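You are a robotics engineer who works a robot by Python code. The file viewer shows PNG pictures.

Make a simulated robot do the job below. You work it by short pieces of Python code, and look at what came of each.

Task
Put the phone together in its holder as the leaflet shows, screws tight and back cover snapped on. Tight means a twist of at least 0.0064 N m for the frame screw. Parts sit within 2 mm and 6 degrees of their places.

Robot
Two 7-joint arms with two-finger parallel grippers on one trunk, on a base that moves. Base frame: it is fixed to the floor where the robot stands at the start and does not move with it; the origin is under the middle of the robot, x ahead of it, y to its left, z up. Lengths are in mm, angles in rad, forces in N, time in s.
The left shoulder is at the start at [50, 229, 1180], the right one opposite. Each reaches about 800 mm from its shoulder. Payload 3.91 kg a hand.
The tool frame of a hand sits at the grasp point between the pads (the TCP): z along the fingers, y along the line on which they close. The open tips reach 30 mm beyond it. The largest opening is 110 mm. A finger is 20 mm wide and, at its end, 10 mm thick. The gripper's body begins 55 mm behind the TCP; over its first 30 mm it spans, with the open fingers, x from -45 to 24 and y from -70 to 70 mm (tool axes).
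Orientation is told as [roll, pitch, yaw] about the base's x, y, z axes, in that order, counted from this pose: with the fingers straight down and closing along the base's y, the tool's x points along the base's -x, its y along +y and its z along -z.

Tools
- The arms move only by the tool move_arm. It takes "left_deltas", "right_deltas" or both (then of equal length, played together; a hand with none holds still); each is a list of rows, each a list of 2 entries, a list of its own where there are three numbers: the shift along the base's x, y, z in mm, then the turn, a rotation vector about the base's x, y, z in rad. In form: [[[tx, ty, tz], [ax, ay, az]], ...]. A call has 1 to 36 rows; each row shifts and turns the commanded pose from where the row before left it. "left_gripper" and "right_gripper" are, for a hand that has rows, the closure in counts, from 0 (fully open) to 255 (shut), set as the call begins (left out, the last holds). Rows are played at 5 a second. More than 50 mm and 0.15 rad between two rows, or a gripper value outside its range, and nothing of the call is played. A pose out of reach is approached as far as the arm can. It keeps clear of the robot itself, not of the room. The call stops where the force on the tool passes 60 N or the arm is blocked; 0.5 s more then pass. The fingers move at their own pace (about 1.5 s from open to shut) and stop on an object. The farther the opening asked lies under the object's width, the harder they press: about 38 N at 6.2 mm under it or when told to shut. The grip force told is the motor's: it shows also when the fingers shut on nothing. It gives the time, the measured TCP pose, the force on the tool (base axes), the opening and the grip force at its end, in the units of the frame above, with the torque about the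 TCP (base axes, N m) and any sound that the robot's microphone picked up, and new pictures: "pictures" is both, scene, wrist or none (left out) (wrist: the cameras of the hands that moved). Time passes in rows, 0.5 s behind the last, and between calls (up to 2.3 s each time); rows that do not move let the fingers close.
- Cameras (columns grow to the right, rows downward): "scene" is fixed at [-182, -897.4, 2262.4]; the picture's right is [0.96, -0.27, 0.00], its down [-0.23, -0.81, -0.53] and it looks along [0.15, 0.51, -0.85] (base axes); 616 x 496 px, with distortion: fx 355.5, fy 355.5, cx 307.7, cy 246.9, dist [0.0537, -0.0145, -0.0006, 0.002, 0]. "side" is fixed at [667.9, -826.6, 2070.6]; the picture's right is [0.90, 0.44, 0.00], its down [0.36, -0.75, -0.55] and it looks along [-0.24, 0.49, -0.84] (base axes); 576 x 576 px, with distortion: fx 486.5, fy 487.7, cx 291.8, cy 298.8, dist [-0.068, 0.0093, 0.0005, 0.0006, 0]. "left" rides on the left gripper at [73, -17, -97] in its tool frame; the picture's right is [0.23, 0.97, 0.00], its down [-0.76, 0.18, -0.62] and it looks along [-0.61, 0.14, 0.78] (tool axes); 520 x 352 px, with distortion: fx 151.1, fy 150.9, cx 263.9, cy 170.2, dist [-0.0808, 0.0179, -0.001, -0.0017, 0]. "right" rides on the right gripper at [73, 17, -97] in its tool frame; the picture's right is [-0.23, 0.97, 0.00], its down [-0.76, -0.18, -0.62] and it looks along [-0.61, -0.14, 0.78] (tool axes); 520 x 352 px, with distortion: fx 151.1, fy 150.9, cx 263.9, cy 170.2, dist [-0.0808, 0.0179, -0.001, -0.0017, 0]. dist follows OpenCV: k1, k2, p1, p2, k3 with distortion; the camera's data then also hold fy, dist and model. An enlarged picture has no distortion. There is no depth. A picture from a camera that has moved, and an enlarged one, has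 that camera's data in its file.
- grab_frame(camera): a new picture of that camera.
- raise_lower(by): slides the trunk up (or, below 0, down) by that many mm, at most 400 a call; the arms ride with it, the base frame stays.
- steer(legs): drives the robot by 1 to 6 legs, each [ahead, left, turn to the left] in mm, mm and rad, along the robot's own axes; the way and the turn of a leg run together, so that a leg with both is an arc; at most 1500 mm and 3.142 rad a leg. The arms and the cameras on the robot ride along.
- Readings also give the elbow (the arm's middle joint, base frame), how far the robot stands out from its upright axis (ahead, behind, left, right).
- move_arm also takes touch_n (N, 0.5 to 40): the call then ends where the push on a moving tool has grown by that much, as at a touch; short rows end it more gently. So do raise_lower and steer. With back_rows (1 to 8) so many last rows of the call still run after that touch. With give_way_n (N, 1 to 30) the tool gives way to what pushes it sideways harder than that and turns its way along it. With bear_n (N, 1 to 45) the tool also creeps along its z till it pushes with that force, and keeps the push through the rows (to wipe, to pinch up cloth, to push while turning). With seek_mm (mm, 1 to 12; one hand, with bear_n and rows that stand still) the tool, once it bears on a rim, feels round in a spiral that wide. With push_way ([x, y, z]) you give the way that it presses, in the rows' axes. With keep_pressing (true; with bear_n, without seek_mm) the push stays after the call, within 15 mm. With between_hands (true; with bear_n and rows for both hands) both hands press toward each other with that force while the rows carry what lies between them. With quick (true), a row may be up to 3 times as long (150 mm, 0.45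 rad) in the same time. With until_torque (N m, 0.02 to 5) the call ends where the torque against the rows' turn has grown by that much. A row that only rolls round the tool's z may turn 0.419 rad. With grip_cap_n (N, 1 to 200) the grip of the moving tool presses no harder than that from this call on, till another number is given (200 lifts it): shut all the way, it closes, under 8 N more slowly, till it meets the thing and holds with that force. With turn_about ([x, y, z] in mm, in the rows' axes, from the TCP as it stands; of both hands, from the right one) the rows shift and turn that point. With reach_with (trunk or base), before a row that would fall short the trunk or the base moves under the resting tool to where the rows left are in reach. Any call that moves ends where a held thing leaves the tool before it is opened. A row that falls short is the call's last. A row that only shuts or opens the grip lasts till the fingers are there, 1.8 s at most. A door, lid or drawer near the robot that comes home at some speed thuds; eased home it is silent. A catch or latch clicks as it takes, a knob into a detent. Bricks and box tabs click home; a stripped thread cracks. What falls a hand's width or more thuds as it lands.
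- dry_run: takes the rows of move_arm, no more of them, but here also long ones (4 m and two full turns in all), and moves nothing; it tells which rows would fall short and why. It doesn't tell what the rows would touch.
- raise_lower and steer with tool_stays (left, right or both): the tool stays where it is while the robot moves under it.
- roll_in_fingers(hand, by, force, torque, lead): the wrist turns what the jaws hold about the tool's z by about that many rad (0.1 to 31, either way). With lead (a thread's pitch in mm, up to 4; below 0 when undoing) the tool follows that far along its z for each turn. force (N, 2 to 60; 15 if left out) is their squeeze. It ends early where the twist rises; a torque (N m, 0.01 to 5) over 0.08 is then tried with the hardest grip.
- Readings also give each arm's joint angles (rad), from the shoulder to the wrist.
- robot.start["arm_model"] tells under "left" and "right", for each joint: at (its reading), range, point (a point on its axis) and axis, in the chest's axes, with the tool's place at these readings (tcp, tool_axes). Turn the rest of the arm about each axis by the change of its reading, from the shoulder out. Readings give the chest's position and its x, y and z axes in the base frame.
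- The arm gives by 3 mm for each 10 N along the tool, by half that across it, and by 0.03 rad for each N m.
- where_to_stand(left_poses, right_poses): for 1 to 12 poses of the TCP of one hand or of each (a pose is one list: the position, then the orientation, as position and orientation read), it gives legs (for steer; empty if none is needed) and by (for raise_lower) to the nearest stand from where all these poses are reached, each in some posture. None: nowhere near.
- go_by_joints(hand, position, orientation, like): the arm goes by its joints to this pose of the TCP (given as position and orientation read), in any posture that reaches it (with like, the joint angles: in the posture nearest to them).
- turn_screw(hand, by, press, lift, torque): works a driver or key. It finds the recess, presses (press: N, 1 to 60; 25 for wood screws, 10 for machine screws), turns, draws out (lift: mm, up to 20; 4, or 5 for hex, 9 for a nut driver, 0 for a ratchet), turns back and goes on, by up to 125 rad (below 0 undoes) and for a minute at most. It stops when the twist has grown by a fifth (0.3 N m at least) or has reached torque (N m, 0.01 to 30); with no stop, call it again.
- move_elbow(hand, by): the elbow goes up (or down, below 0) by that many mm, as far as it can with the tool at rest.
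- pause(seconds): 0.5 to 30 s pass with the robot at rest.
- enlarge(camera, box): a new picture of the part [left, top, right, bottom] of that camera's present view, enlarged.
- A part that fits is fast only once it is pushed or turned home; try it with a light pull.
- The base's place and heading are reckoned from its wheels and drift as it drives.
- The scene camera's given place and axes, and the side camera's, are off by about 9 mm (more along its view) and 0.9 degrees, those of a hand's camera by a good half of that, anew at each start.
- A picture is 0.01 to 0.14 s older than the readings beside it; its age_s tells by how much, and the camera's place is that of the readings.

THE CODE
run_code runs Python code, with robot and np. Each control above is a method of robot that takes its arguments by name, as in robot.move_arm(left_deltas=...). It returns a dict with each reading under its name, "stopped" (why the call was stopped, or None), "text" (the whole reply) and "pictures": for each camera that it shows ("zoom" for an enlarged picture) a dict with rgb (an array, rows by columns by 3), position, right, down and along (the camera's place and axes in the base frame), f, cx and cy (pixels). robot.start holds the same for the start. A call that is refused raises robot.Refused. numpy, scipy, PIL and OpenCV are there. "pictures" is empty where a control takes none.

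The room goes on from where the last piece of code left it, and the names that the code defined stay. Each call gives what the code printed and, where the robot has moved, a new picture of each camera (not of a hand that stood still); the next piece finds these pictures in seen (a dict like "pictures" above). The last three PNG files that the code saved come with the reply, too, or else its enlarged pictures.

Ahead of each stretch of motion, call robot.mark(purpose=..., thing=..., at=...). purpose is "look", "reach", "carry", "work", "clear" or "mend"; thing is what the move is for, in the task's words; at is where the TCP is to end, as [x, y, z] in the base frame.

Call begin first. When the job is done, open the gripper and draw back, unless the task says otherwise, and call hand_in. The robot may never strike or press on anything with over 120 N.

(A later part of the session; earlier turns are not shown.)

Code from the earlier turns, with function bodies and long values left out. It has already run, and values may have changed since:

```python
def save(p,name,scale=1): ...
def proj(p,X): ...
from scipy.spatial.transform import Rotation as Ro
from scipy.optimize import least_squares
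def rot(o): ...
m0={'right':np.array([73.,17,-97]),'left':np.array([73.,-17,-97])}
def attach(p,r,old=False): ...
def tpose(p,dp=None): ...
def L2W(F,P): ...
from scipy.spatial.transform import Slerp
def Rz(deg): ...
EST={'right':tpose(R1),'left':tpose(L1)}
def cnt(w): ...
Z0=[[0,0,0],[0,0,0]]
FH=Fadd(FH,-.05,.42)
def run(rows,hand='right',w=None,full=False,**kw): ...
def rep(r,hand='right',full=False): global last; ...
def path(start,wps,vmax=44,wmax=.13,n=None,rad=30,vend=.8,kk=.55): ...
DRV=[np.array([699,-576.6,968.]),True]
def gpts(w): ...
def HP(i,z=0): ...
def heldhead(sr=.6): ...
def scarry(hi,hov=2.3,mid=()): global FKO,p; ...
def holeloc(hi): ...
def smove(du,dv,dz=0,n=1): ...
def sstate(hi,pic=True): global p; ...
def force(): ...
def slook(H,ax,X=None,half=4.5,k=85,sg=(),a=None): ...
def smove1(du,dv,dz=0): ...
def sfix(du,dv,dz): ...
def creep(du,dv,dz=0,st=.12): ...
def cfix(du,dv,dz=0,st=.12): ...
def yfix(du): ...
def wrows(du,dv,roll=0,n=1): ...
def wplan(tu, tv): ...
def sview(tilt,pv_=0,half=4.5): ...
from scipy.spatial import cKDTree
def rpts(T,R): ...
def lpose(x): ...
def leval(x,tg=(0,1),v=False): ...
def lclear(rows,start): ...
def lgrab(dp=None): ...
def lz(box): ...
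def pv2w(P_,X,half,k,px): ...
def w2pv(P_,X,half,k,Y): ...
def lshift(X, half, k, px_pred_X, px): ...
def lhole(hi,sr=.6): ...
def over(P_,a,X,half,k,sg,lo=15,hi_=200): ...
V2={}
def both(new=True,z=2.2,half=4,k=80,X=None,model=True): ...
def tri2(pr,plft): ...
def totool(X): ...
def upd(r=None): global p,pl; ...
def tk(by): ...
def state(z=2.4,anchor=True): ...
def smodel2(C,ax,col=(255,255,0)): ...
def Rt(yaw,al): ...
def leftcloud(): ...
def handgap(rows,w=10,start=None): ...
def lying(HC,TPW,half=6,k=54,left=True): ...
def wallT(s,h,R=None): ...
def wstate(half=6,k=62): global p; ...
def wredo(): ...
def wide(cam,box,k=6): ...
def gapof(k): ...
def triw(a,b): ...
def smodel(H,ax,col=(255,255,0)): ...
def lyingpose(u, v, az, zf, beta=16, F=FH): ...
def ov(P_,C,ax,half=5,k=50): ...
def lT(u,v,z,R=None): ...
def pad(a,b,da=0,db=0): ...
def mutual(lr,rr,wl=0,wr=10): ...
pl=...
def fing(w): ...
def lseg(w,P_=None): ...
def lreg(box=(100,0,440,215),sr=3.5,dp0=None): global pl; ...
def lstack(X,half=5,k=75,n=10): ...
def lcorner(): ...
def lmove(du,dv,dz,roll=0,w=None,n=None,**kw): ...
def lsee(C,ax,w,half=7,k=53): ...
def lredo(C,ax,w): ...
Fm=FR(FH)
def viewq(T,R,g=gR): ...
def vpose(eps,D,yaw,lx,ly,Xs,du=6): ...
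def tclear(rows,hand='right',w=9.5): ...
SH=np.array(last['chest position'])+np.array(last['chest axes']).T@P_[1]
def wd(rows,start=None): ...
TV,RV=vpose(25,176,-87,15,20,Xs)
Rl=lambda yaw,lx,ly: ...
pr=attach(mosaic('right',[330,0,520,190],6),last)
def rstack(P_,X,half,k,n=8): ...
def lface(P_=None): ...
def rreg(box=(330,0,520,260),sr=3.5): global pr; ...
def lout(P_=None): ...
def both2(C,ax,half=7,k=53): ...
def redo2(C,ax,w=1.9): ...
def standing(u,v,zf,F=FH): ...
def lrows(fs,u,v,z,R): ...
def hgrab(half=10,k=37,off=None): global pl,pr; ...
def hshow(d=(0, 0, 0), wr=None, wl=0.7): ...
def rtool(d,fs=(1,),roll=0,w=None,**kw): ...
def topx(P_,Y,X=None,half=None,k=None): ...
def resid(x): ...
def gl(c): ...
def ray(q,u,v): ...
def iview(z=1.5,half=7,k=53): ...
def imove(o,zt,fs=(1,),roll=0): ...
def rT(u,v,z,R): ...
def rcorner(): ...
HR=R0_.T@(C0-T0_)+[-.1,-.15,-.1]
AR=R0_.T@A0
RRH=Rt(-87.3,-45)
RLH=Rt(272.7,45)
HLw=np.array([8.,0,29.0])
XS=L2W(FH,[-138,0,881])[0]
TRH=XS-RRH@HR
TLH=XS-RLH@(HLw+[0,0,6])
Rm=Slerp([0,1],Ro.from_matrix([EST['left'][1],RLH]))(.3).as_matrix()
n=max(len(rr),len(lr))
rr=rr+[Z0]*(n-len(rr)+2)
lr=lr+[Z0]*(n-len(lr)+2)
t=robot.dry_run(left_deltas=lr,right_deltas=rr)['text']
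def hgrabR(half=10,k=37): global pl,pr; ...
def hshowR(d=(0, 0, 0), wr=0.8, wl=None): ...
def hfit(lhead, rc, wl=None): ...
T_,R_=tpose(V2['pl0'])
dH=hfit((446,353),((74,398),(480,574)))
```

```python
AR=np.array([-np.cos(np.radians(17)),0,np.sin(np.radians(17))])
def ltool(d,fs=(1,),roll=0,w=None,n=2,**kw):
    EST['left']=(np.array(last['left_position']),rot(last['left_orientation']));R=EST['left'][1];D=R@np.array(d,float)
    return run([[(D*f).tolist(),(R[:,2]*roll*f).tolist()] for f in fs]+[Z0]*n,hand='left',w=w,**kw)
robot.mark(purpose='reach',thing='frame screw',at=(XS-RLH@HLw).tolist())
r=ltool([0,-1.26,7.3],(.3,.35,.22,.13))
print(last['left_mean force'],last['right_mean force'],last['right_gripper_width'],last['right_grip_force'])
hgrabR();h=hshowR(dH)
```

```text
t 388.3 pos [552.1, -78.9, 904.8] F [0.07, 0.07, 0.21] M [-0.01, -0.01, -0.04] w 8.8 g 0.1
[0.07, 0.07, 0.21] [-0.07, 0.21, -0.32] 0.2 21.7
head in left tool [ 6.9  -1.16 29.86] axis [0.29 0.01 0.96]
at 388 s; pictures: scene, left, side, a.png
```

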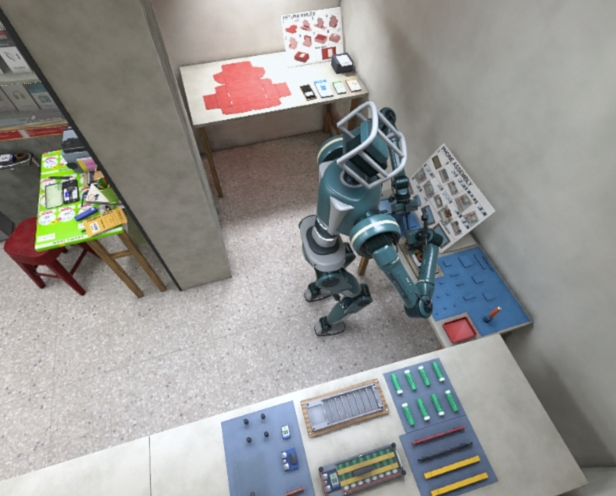

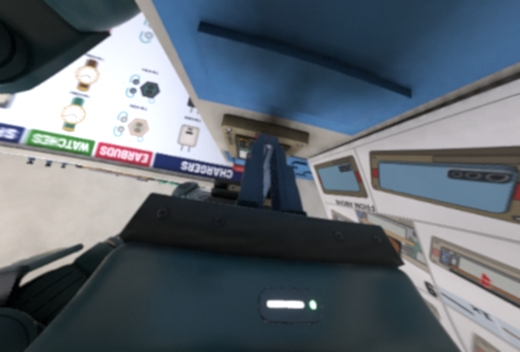

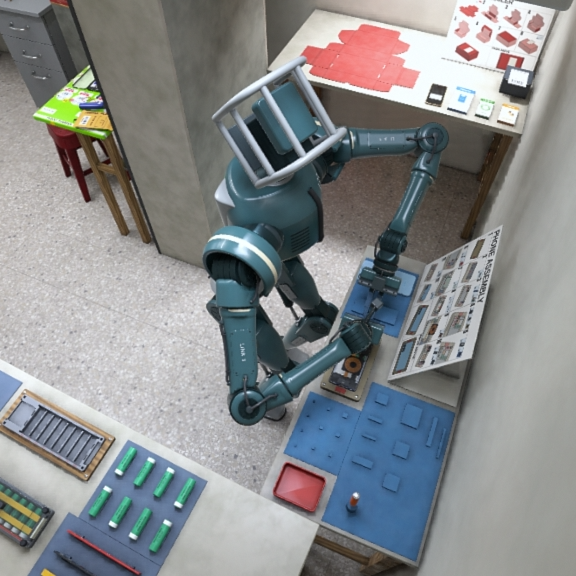

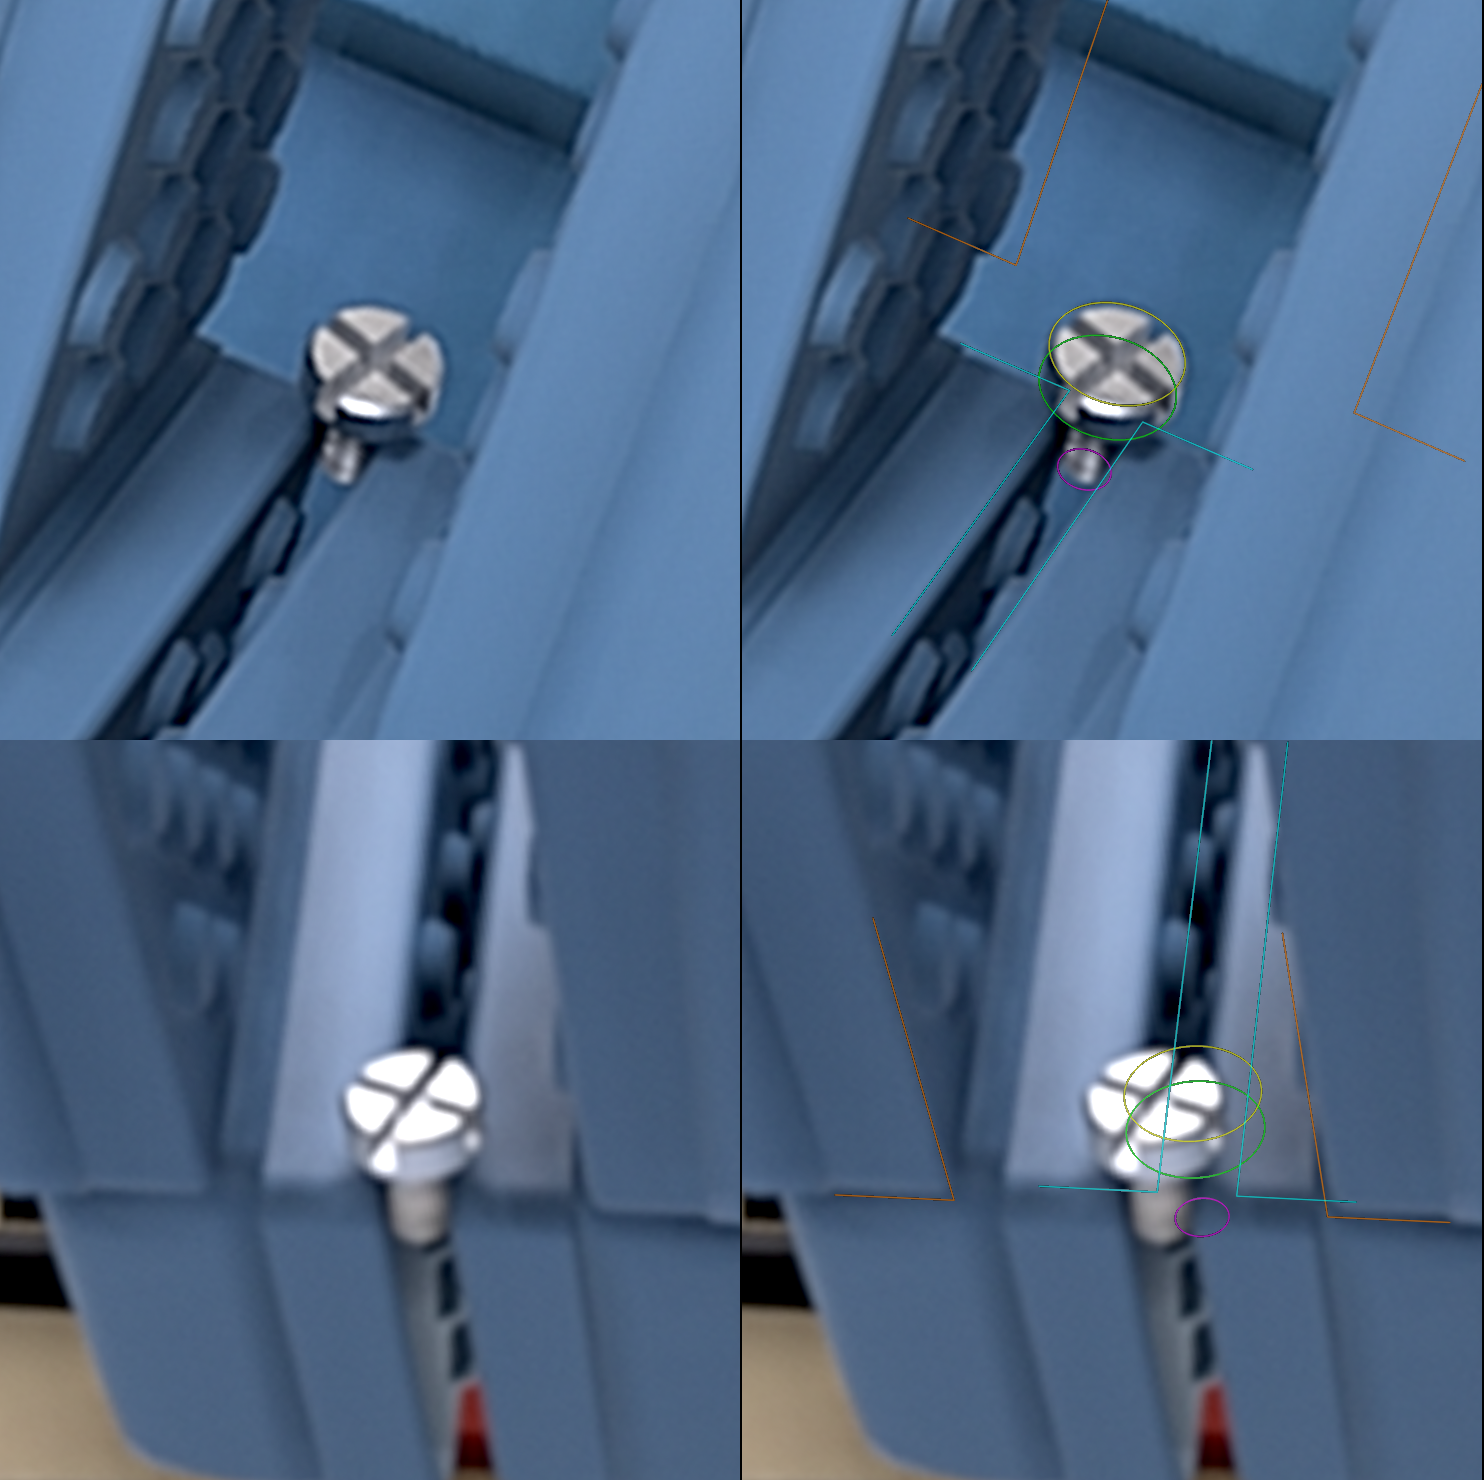

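```python
hgrabR(16,23);h=hshowR(dH+[0,-.9,0])
T_,R_=tpose(V2['pl0']);D=R_@(dH+[0,-.9,0])
for s in(-1,1): print(s,topx(V2['pr0'],T_+D+R_@[-10.5,s*5.2,29.9]))
```

```text
head in left tool [ 6.9  -0.26 29.86] axis [0.29 0.01 0.96]
-1 [122.84 503.22]
1 [364.37 611.29]
at 388 s; pictures: a.png
```

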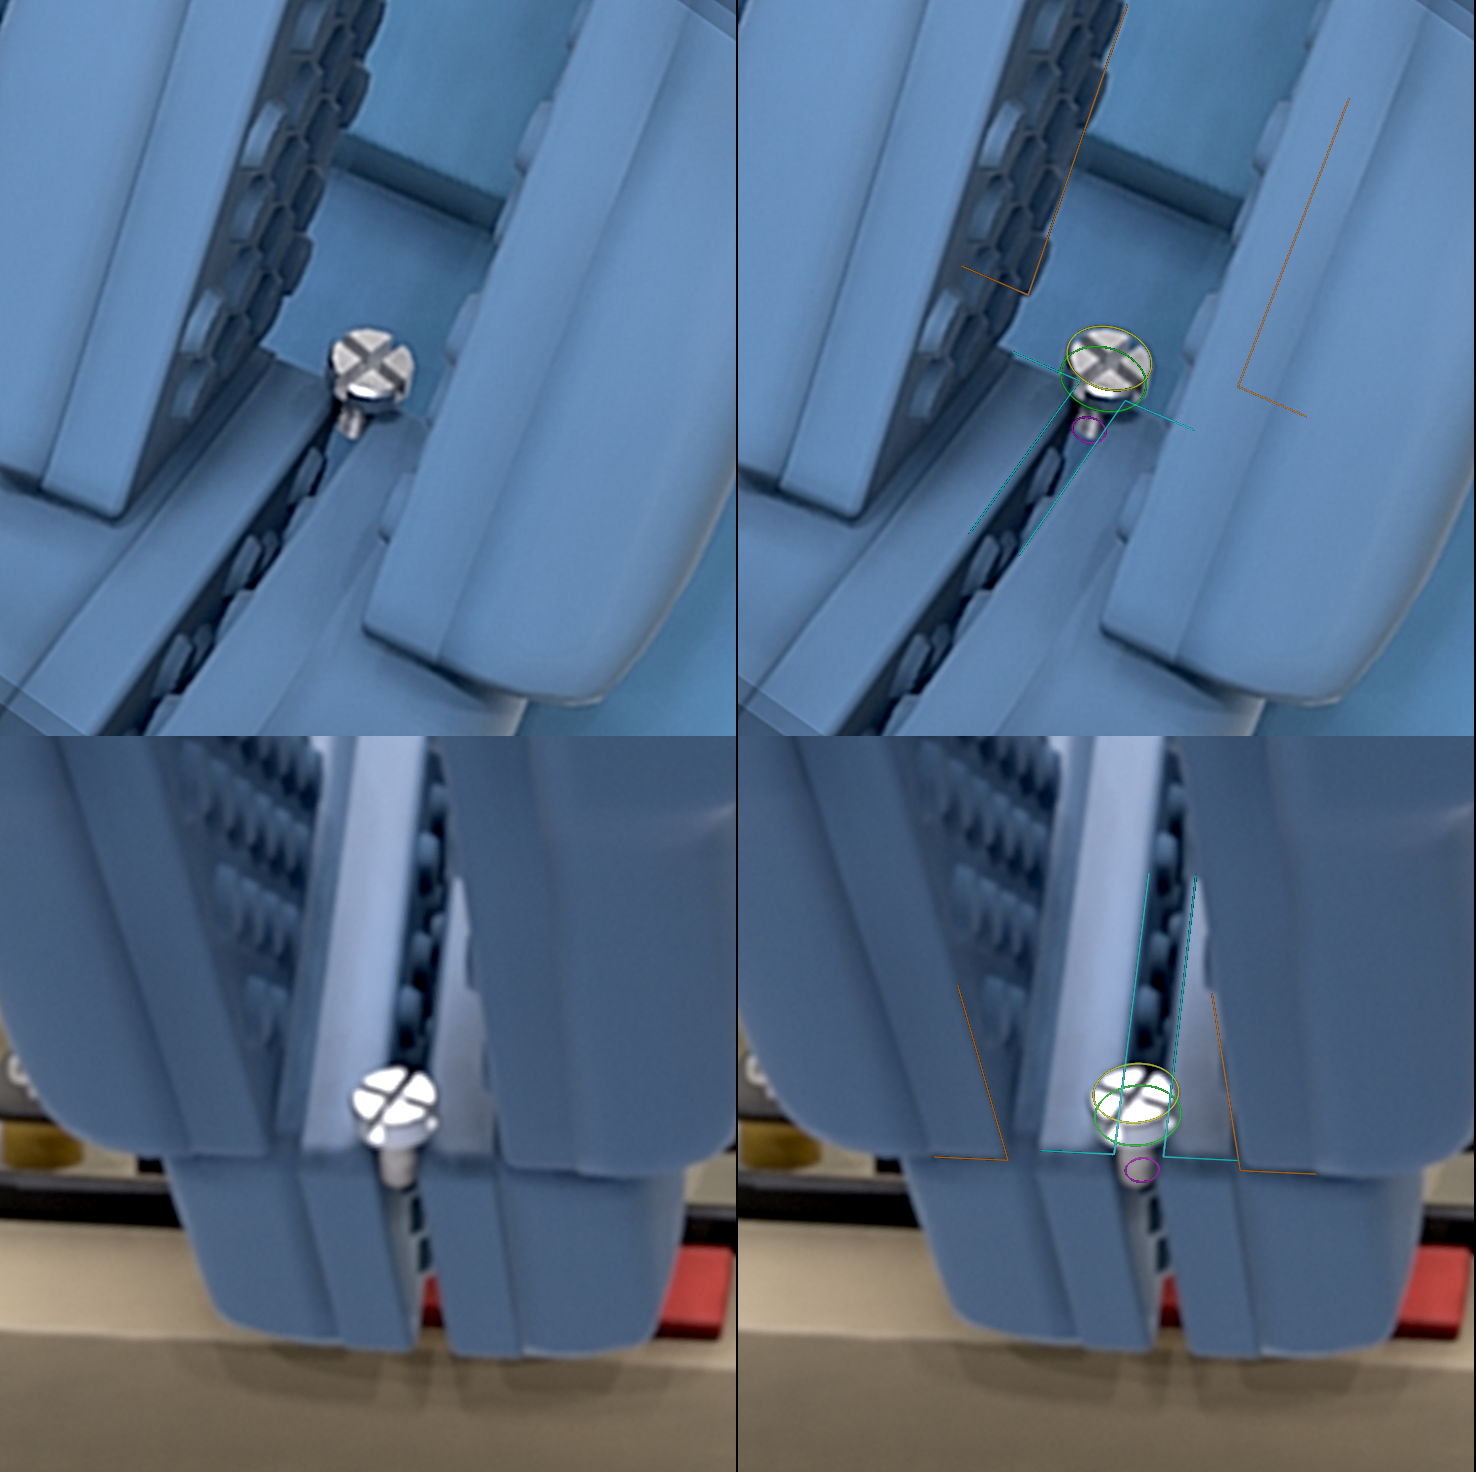

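```python
dH=hfit((395,1096-736),((119,519),(364,629)));h=hshowR(dH)
T_,R_=tpose(V2['pl0']);T2,R2=tpose(V2['pr0'])
for x in(-10,10): print('left tip in right tool',R2.T@(T_+R_@dH+R_@[x,0,30.25]-T2))
```

```text
d [ 0.36  1.23 -0.8   0.85] res [ 2.77 -0.24 -1.37 -0.25 -2.05 -0.7   1.49]
head in left tool [ 7.33 -0.36 29.37] axis [0.29 0.01 0.96]
left tip in right tool [11.05  0.45 10.96]
left tip in right tool [11.1   0.41 30.96]
at 388 s; pictures: a.png
```

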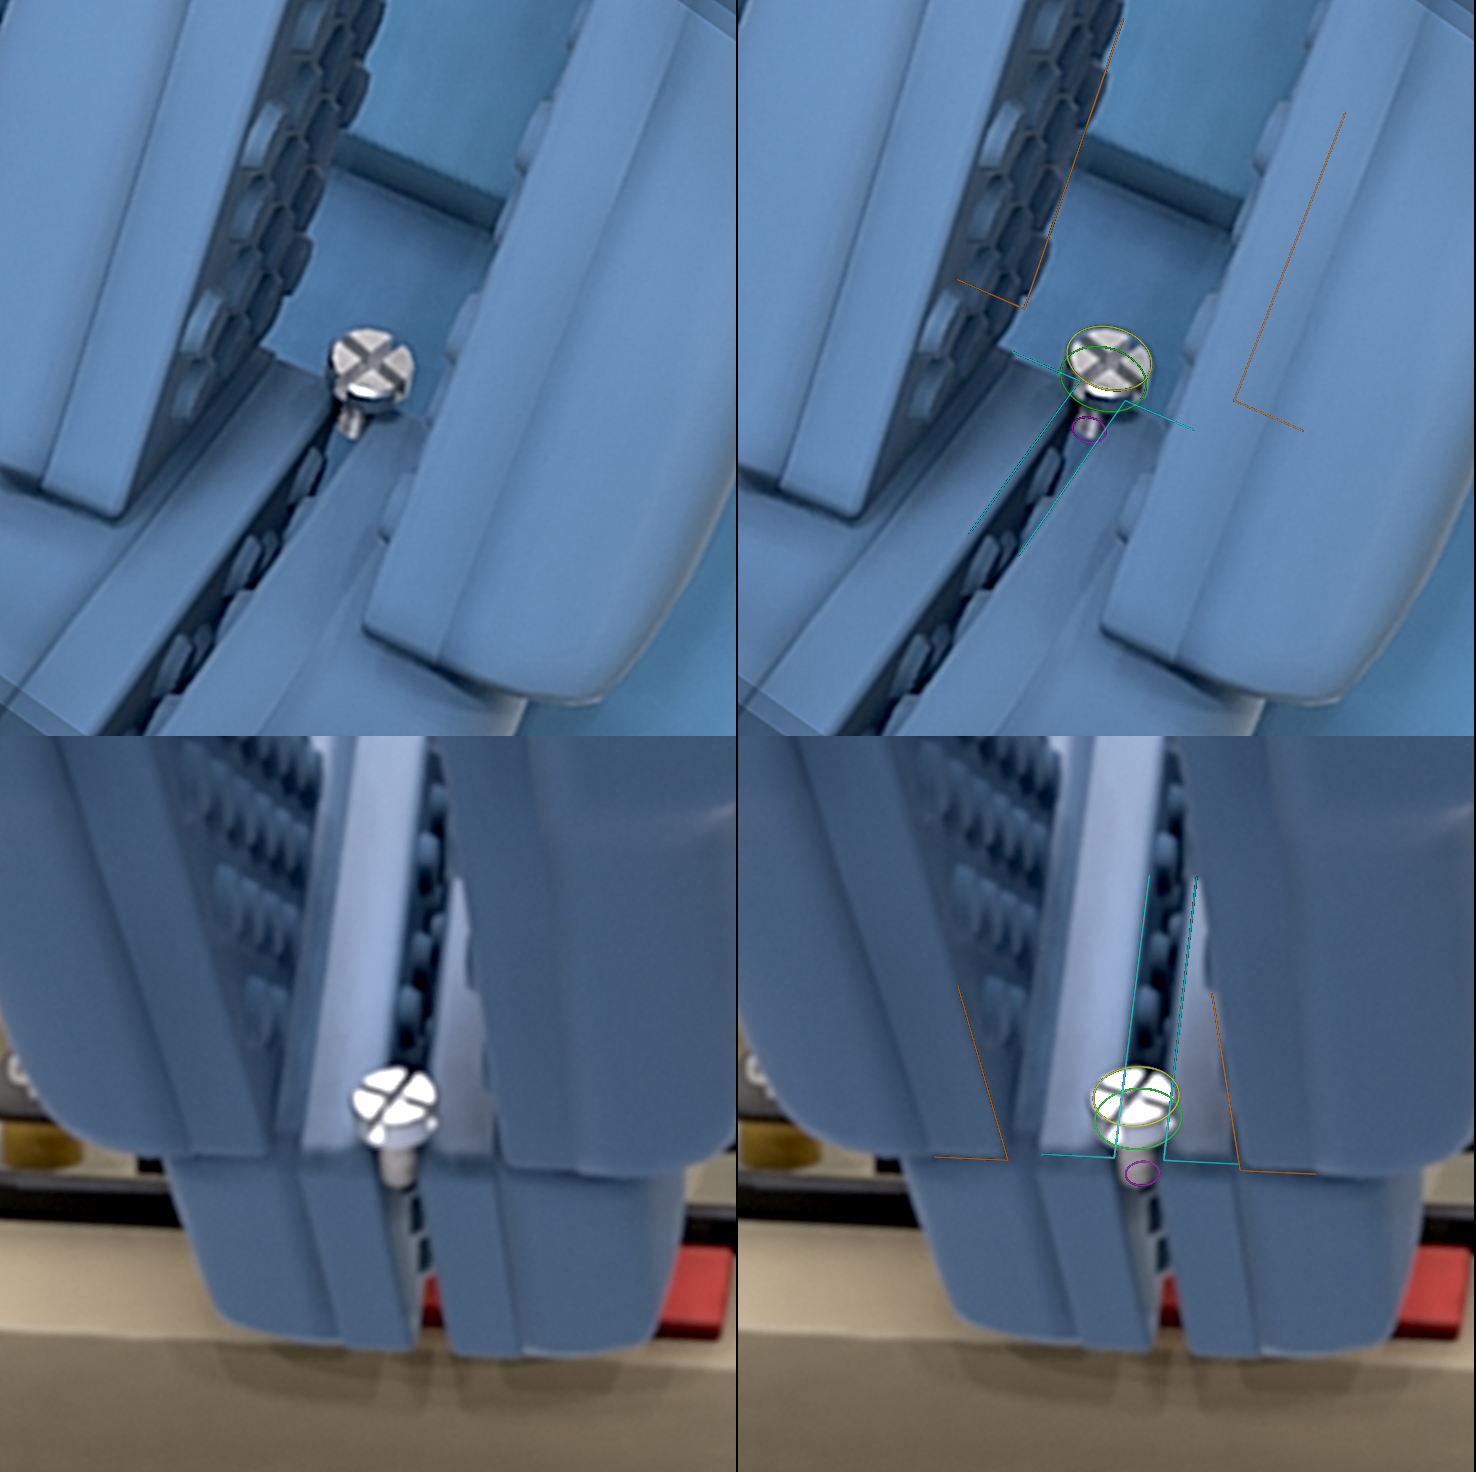

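```python
EST['left']=(np.array(last['left_position']),rot(last['left_orientation']))
r=run([Z0]*8,hand='left',left_gripper=255,grip_cap_n=9)
print(last['left_mean force'],last['right_mean force'],last['right_gripper_width'],last['right_grip_force'])
hgrabR(12,31);h=hshowR(dH)
```

```text
t 390.3 pos [552.0, -78.9, 904.8] F [-0.41, -0.08, -0.13] M [0.0, 0.02, -0.03] w 3.3 g 7.3
[-0.41, -0.08, -0.13] [0.56, -0.01, 0.19] 0.2 22.0
head in left tool [ 7.24 -0.15 29.38] axis [0.29 0.01 0.96]
at 390 s; pictures: scene, left, side, a.png
```

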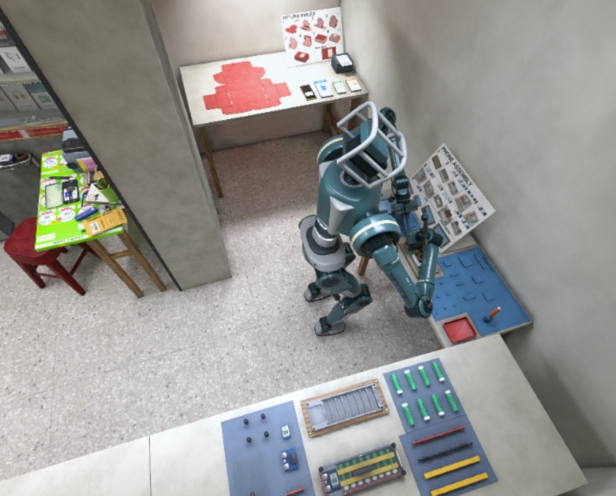

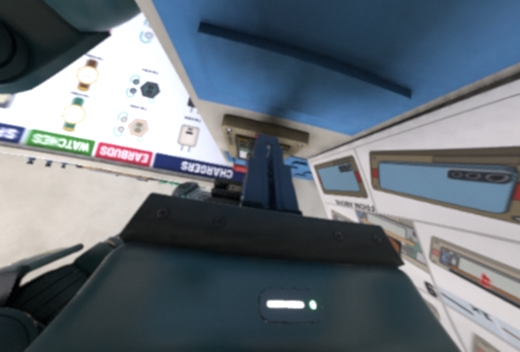

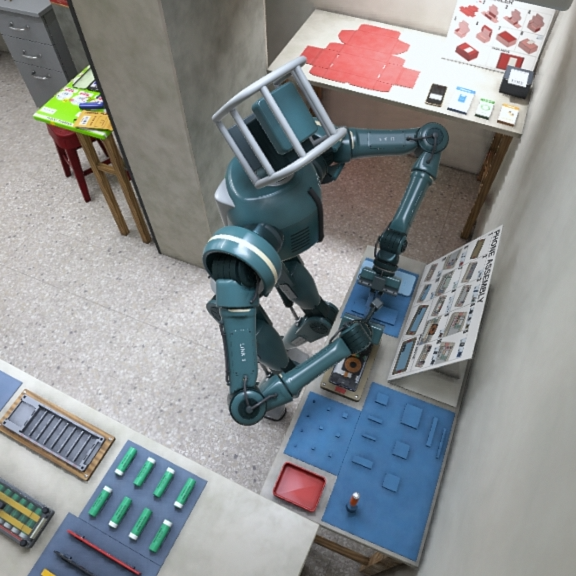

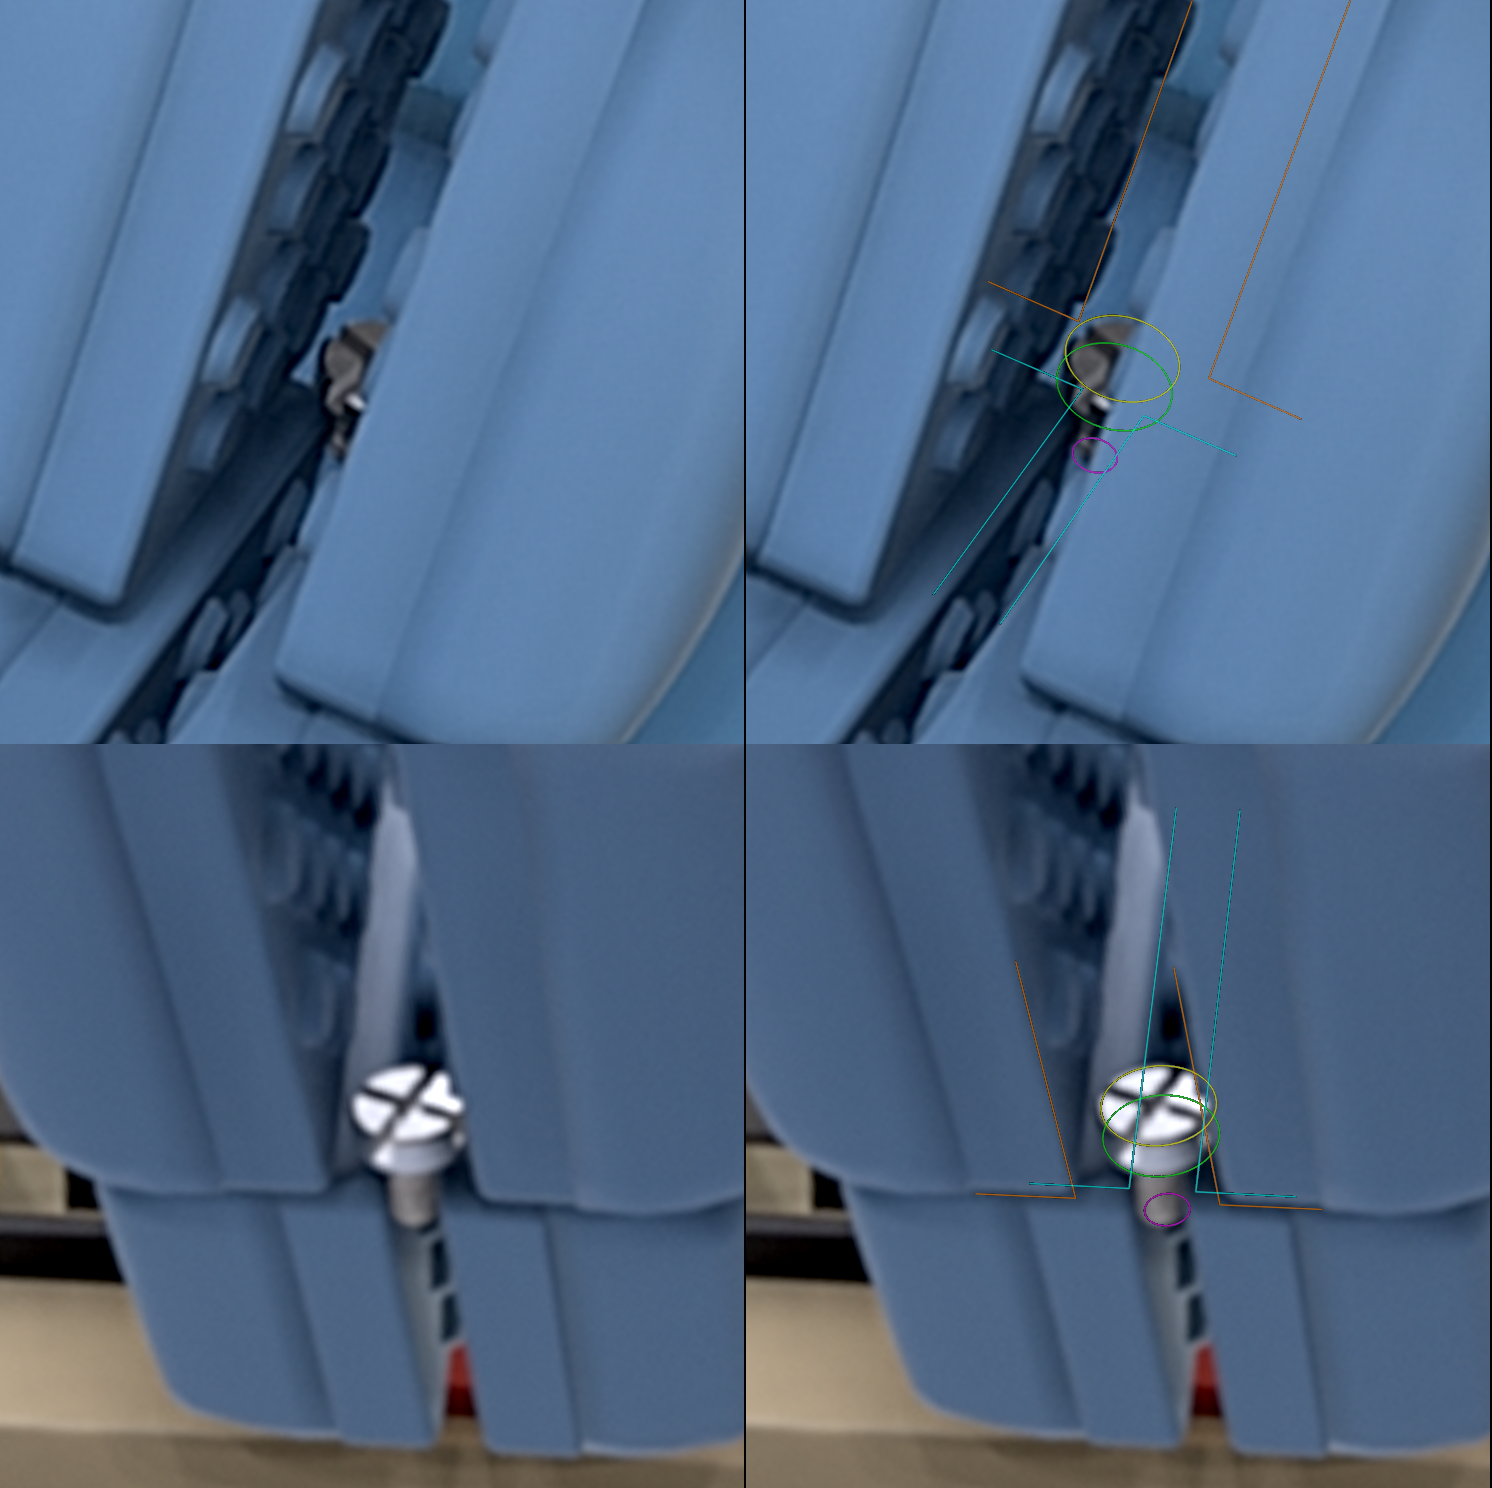

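```python
r=robot.pause(seconds=.5);rep(r,'left');g=r['left_grip_force'];wl_=r['left_gripper_width']
if g>6 and 2.4<wl_<3.7:
    robot.mark(purpose='clear',thing='frame screw',at=last['right_position'])
    EST['right']=(np.array(last['right_position']),rot(last['right_orientation']))
    r=run([Z0]*2,w=12)
    print(last['left_gripper_width'],last['left_grip_force'])
hgrabR(12,31);h=hshowR(dH,wr=last['right_gripper_width'])
```

```text
t 390.8 pos [552.0, -78.9, 904.8] F [-0.29, 0.2, 0.09] M [0.01, 0.0, -0.03] w 3.3 g 6.9
t 391.6 pos [554.8, -122.8, 891.3] F [0.26, -0.15, 0.31] M [0.04, -0.04, -0.01] w 12.1 g 0.1
3.3 6.8
head in left tool [ 8.13  0.02 29.07] axis [0.29 0.   0.96]
at 392 s; pictures: scene, right, side, a.png
```

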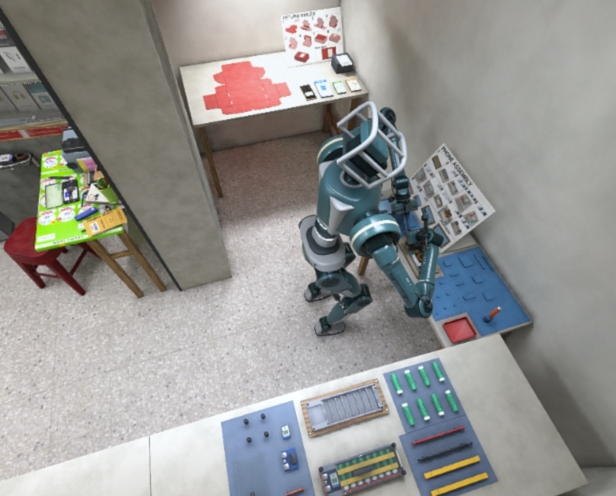

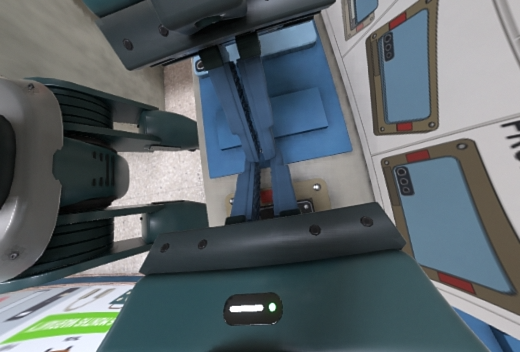

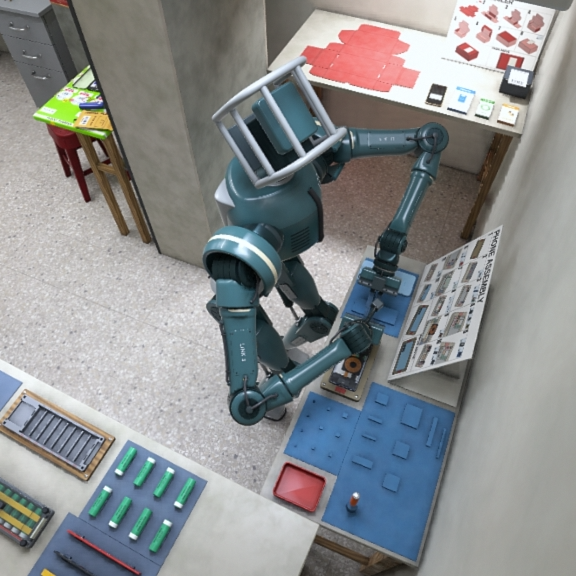

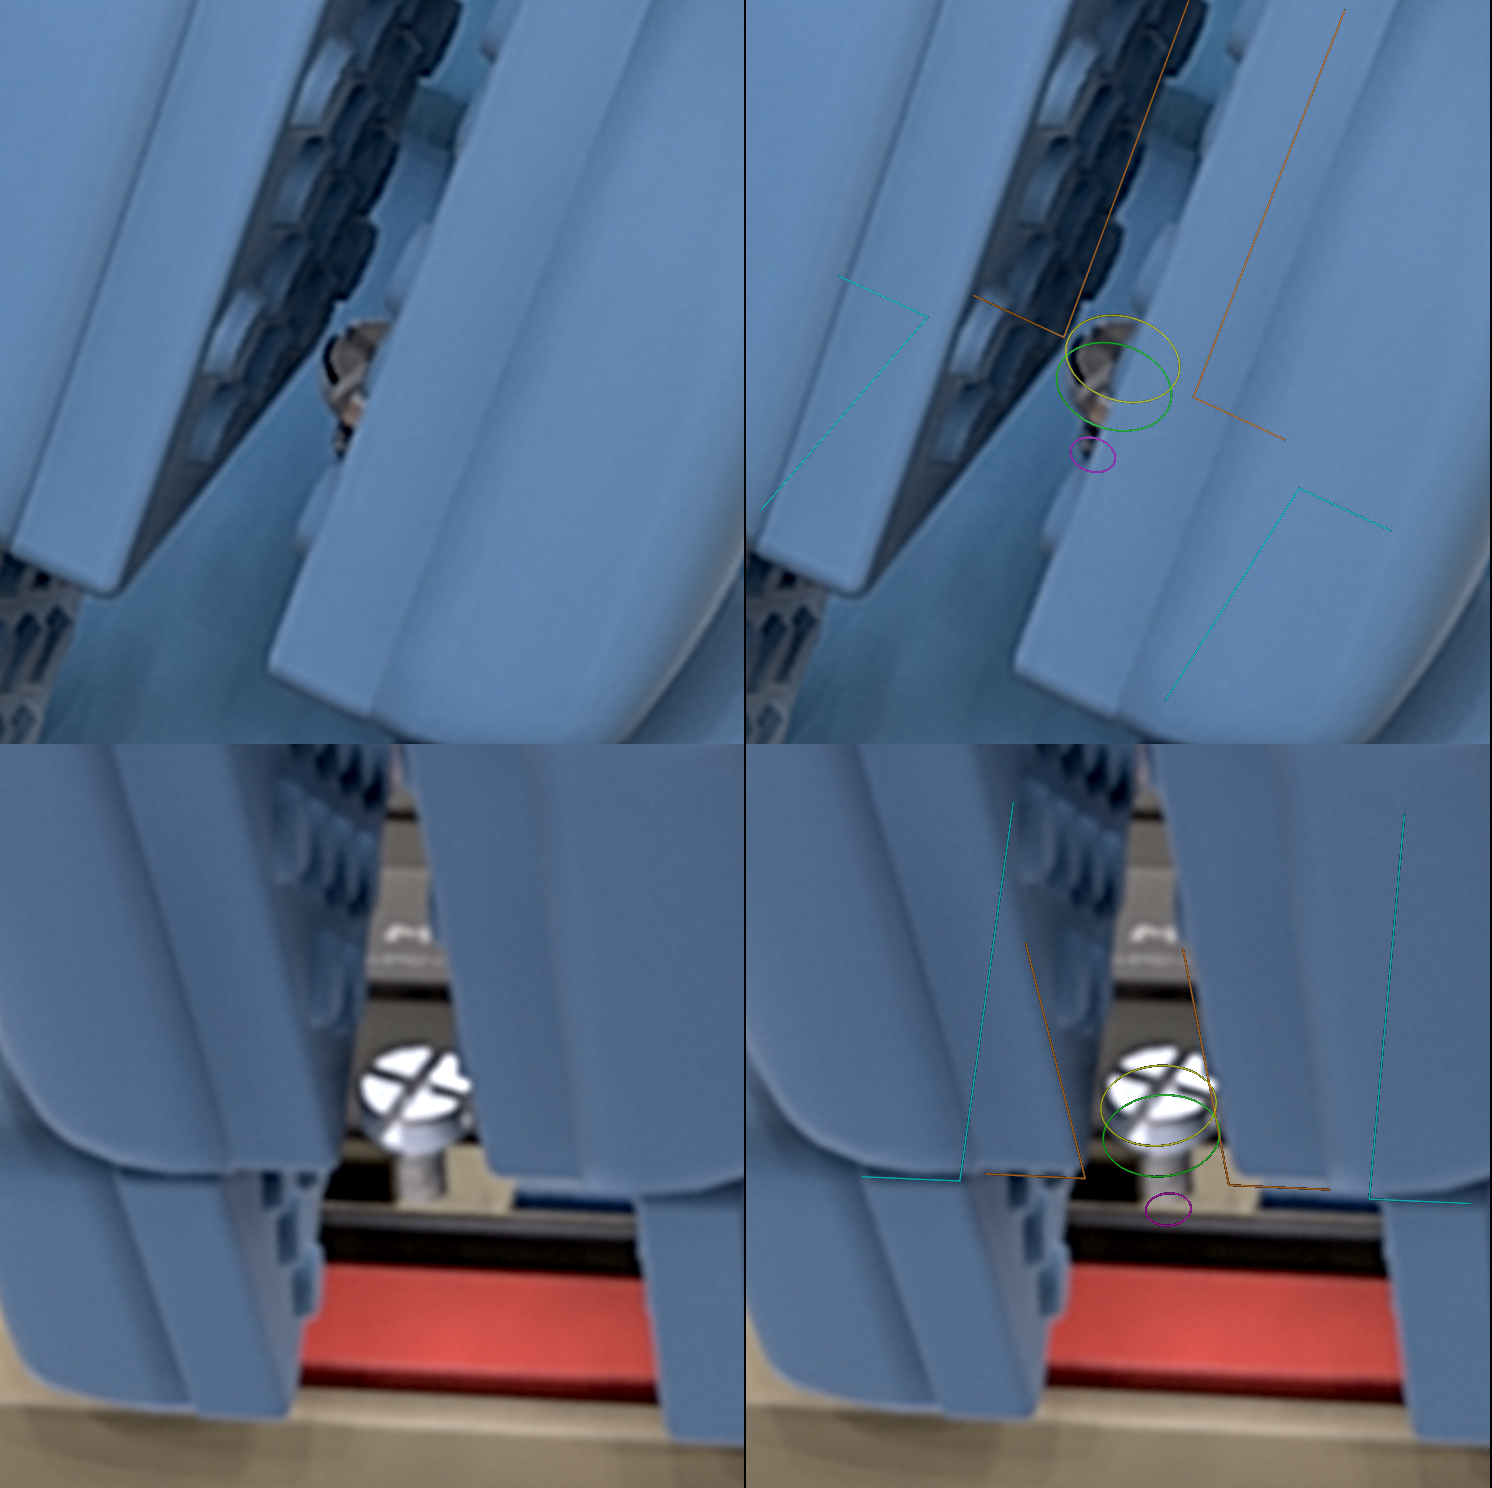

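```python
print(TV,'\n',RV,np.degrees(Ro.from_matrix(RV@Rz(0).T).as_euler('xyz')))
print(DRV, HP(3,0))
```

```text
[ 428.44 -170.25  800.39] 
 [[-0.1   0.96  0.25]
 [ 0.94  0.    0.34]
 [ 0.32  0.27 -0.91]] [ 16.64  18.93 -84.21]
[array([ 699. , -576.6,  968. ]), True] [ 531.72 -290.32  862.23]
at 392 s; pictures: none, as the robot has not moved
```

```python
HL=np.array([7.3,-.1,29.37]);AL=np.array([np.sin(np.radians(16.5)),0,np.cos(np.radians(16.5))]);hi=3
RLI=Rt(272.7,16.5);TLI=HP(3,0)-RLI@(HL+4.1*AL);print(TLI,RLI@AL)
Gl=(gpts(3.3)*[1,-1,1])[::3];PL=TLI+[0,0,4]+Gl@RLI.T;trl=cKDTree(PL);Gr=gpts(12)[::4]
def evalv(phi,eps,D,yaw,lx,ly):
    Xs=HP(3,1);ph,ep=np.radians([phi,eps]);cpos=Xs+Fm@[D*np.cos(ep)*np.sin(ph),-D*np.cos(ep)*np.cos(ph),D*np.sin(ep)]
    R=Rl(yaw,lx,ly);T=cpos-R@m0['right'];q=viewq(T,R)
    if (Xs-q['position'])@q['along']<.45*D: return None
    u,v=proj(q,Xs)[0]
    if not(45<u<475 and 25<v<(150 if 205<u<325 else 185)): return None
    P=T+Gr@R.T;Q=(P-[FH[0],FH[1],0])@Fm
    ct=np.hypot(np.maximum(-88.5-Q[:,1],0),np.maximum(P[:,2]-842.2,0)).min();wdist=np.linalg.norm(T-190*R[:,2]-SH)
    if ct<11 or wdist<245: return None
    cl=min(trl.query(P,distance_upper_bound=99)[0].min(),99)
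    if cl<25: return None
    return dict(T=T,R=R,px=(round(u),round(v)),ct=round(ct),wd=round(wdist),cl=round(cl),par=np.round([phi,eps,D,yaw,lx,ly]),rot=Ro.from_matrix(R@Rz(-87.3).T).magnitude()+Ro.from_matrix(R@RRH.T).magnitude())
print(SH);rng=np.random.default_rng(1);cand=[]
for i in range(9000):
    e=evalv(rng.uniform(25,60),rng.uniform(12,20),rng.uniform(115,175),rng.uniform(-220,-40),rng.uniform(-50,50),rng.uniform(-50,50))
    if e: cand.append(e)
print(len(cand))
cand.sort(key=lambda e:e['rot']+e['par'][2]/70)
for e in cand[:12]: print(e['par'],e['T'].round(),e['px'],e['ct'],e['wd'],e['cl'],round(e['rot'],2))
```

```text
[ 531.76 -288.97  896.56] [-0. -0. -1.]
[ 268.18 -285.44 1184.1 ]
85
[ 25.  16. 159. -83.  21.  39.] [ 429. -360.  789.] (429, 30) 14 335 83 1.2
[ 25.  15. 160. -90.  28.  40.] [ 434. -356.  789.] (392, 27) 16 340 84 1.37
[  53.   18.  162. -152.   32.   49.] [ 432. -345.  816.] (235, 27) 17 340 98 2.53
[  52.   15.  117. -184.   24.   23.] [ 437. -319.  792.] (94, 40) 18 273 66 3.37
[  41.   13.  117. -188.   35.   41.] [ 438. -275.  813.] (193, 26) 12 290 66 3.53
[  26.   19.  150. -171.   50.   41.] [ 424. -277.  822.] (276, 25) 20 300 70 3.13
[  44.   19.  161. -171.   43.   13.] [ 439. -372.  797.] (124, 35) 12 285 93 3.05
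[  44.   16.  116. -195.   23.   31.] [ 427. -284.  813.] (133, 29) 25 258 63 3.73
[  57.   18.  170. -174.   26.   21.] [ 424. -381.  805.] (92, 29) 32 284 99 3.04
[  44.   15.  126. -193.   32.   37.] [ 432. -286.  817.] (174, 40) 19 273 73 3.67
[  56.   12.  139. -188.   21.   29.] [ 426. -331.  802.] (98, 54) 31 280 85 3.48
[  38.   19.  155. -180.   42.   37.] [ 422. -305.  822.] (220, 34) 26 284 85 3.28
at 392 s; pictures: none, as the robot has not moved
```

```python
def vislen(phi,eps):
    # how much of the shank shows under the left fingers
    d=Fm@[np.cos(np.radians(eps))*np.sin(np.radians(phi)),-np.cos(np.radians(eps))*np.cos(np.radians(phi)),np.sin(np.radians(eps))];d=RLI.T@d;tip=HL+4.1*AL
    for s in np.arange(0,4,.2):
        Y=tip-s*AL+np.arange(.5,60,.5)[:,None]*d;ay=np.abs(Y[:,1])
        if ((np.abs(Y[:,0])<10.7)&(ay>2.0)&(ay<12.5+.25*(30-Y[:,2]))&(Y[:,2]<30)).any(): return s
    return 4
def evalv2(phi,eps,D,yaw,tilt,roll):
    Xs=HP(3,1);ph,ep=np.radians([phi,eps]);cpos=Xs+Fm@[D*np.cos(ep)*np.sin(ph),-D*np.cos(ep)*np.cos(ph),D*np.sin(ep)]
    R=Rt(yaw,tilt)@Ro.from_rotvec([0,0,np.radians(roll)]).as_matrix();T=cpos-R@m0['right'];q=viewq(T,R)
    if (Xs-q['position'])@q['along']<.45*D: return None
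    u,v=proj(q,Xs)[0]
    if not(45<u<475 and 25<v<(140 if 205<u<325 else 185)): return None
    vl=vislen(phi,eps)
    if vl<1.5: return None
    P=T+Gr@R.T;Q=(P-[FH[0],FH[1],0])@Fm
    ct=np.hypot(np.maximum(-88.5-Q[:,1],0),np.maximum(P[:,2]-851,0)).min();wdist=np.linalg.norm(T-190*R[:,2]-SH)
    ch=np.linalg.norm(np.maximum(np.c_[np.abs(Q[:,0])-103,np.abs(Q[:,1])-58.5,P[:,2]-865],0),axis=1).min()
    if ct<12 or wdist<245 or ch<12: return None
    cl=min(trl.query(P,distance_upper_bound=99)[0].min(),99)
    if cl<22: return None
    return dict(T=T,R=R,px=(round(u),round(v)),ct=(round(ct),round(ch)),wd=round(wdist),cl=round(cl),vl=round(vl,1),par=np.round([phi,eps,D,yaw,tilt,roll]),rot=Ro.from_matrix(R@Rz(-87.3).T).magnitude()+Ro.from_matrix(R@RRH.T).magnitude())
cand2=[]
for i in range(30000):
    e=evalv2(rng.uniform(30,100),rng.uniform(12,34),rng.uniform(130,240),rng.uniform(-150,-40),rng.uniform(-95,-40),rng.uniform(-100,100))
    if e: cand2.append(e)
print(len(cand2));cand2.sort(key=lambda e:e['rot']+e['par'][2]/70)
for e in cand2[:12]: print(e['par'],e['T'].round(),e['px'],e['ct'],e['wd'],e['cl'],e['vl'],round(e['rot'],2))
print([(ph,ep,round(vislen(ph,ep),1)) for ph in(10,25,35,50,70) for ep in(12,16,20)])
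```

```text
863
[  33.   14.  152. -109.  -61.  -12.] [ 427. -330.  788.] (396, 26) (15, 55) 380 82 2.2 1.49
[  30.   14.  189. -104.  -51.  -27.] [ 402. -366.  791.] (444, 48) (30, 83) 367 99 2.2 1.27
[  33.   16.  200. -112.  -40.  -43.] [ 415. -404.  804.] (434, 38) (24, 86) 346 99 1.6 1.29
[  39.   14.  162. -107.  -72.   -3.] [ 422. -324.  803.] (369, 48) (18, 59) 399 96 2.6 1.86
[ 41.  13. 158. -86. -81.  -0.] [ 399. -314.  812.] (459, 68) (16, 55) 429 94 2.8 2.04
[  44.   14.  186. -102.  -68.   -5.] [ 410. -359.  803.] (372, 30) (26, 75) 409 99 2.8 1.65
[ 47.  16. 172. -88. -77.   1.] [ 405. -339.  818.] (412, 64) (17, 68) 426 99 2.2 1.9
[  41.   17.  175. -125.  -65.   -5.] [ 434. -354.  805.] (298, 31) (14, 44) 370 99 1.8 1.94
[  35.   17.  211. -102.  -59.  -28.] [ 400. -373.  812.] (397, 83) (32, 87) 382 99 1.6 1.51
[  39.   15.  193. -117.  -66.   -7.] [ 411. -357.  806.] (335, 31) (39, 69) 383 99 2.2 1.81
[ 38.  16. 211. -88. -49. -34.] [ 404. -394.  806.] (440, 103) (17, 93) 384 99 1.8 1.61
[  32.   16.  194. -104.  -62.  -46.] [ 429. -352.  814.] (373, 129) (12, 54) 381 99 1.8 1.9
[(10, 12, np.float64(1.6)), (10, 16, np.float64(0.6)), (10, 20, np.float64(0.0)), (25, 12, np.float64(2.4)), (25, 16, np.float64(1.4)), (25, 20, np.float64(0.2)), (35, 12, np.float64(3.0)), (35, 16, np.float64(1.8)), (35, 20, np.float64(0.6)), (50, 12, np.float64(3.6)), (50, 16, np.float64(2.4)), (50, 20, np.float64(1.0)), (70, 12, 4), (70, 16, np.float64(3.4)), (70, 20, np.float64(2.0))]
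at 392 s; pictures: none, as the robot has not moved
```

```python
best=[]
for i in range(6000):
    e=evalv2(rng.uniform(33,45),rng.uniform(13,16),rng.uniform(135,165),rng.uniform(-125,-95),rng.uniform(-78,-55),rng.uniform(-35,5))
    if e and e['vl']>=2 and e['ct'][0]>=13 and e['px'][1]>36: best.append(e)
best.sort(key=lambda e:e['rot']+e['par'][2]/40)
for e in best[:5]: print(e['par'],e['T'].round(),e['px'],e['ct'],e['wd'],e['cl'],e['vl'],round(e['rot'],2))
TV3,RV3=best[0]['T'],best[0]['R']
EST['left']=(np.array(last['left_position']),rot(last['left_orientation']));EST['right']=(np.array(last['right_position']),rot(last['right_orientation']))
sl=Slerp([0,1],Ro.from_matrix([EST['right'][1],RV3]));Rs=lambda f:sl(f).as_matrix();T0_=EST['right'][0]
rr=path(EST['right'],[(T0_+Fm@[22,0,15],None),(np.array([490,-240,922.]),Rs(.45)),(np.array([422,-305,885.]),Rs(.85)),(TV3+[-4,0,22],RV3),(TV3,RV3)],vmax=32,wmax=.1,rad=25)
lr=[Z0]*4+path(EST['left'],[(EST['left'][0]+[0,-25,26],Rt(272.7,40)),(TLI+[0,25,30],Rt(272.7,20)),(TLI+[0,0,7],RLI)],vmax=19,wmax=.06)
print(len(rr),len(lr))
n=max(len(rr),len(lr));rr=rr+[Z0]*(n-len(rr)+2);lr=lr+[Z0]*(n-len(lr)+2)
mutual(lr,rr,3.3,12);tclear(rr,'right',12);wd(rr)
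t=robot.dry_run(left_deltas=lr,right_deltas=rr)['text'];print(t)
```

```text
[  34.   13.  144. -104.  -71.   -3.] [ 422. -305.  795.] (408, 40) (14, 50) 395 79 2.4 1.78
[  35.   15.  146. -100.  -71.   -0.] [ 415. -307.  800.] (423, 42) (16, 51) 395 78 2.0 1.74
[ 36.  16. 143. -99. -72.   4.] [ 414. -303.  804.] (421, 37) (16, 50) 395 76 2.0 1.83
[  34.   15.  146. -102.  -71.   -5.] [ 421. -305.  799.] (414, 55) (13, 48) 397 78 2.2 1.76
[  36.   14.  153. -104.  -66.   -8.] [ 424. -326.  793.] (400, 39) (13, 57) 394 86 2.4 1.59
15 21
hands / left-table / left-holder
[[ 4.  5. 19. 48. 76. 99. 99. 99. 99. 99. 99. 99. 99. 99. 99. 99. 99. 89. 84. 82. 82. 82. 82.]
 [34. 34. 34. 34. 37. 42. 50. 56. 58. 57. 56. 55. 55. 54. 53. 49. 41. 34. 31. 30. 30. 30. 30.]
 [33. 33. 33. 33. 33. 33. 34. 34. 35. 34. 33. 33. 32. 31. 30. 26. 19. 12.  9.  7.  7.  7.  7.]]
table / holder
[[24. 30. 37. 43. 49. 52. 47. 37. 37. 30. 18. 17. 15. 14. 14. 14. 14. 14. 14. 14. 14. 14. 14.]
 [11.  9. 15. 21. 26. 29. 28. 38. 53. 56. 52. 52. 51. 50. 50. 50. 50. 50. 50. 50. 50. 50. 50.]]
wrist distance [333. 330. 320. 302. 290. 284. 286. 295. 311. 334. 364. 383. 390. 393. 395. 395. 395. 395. 395. 395. 395. 395. 395.]
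every row is in reach
at 392 s; pictures: scene, side
```

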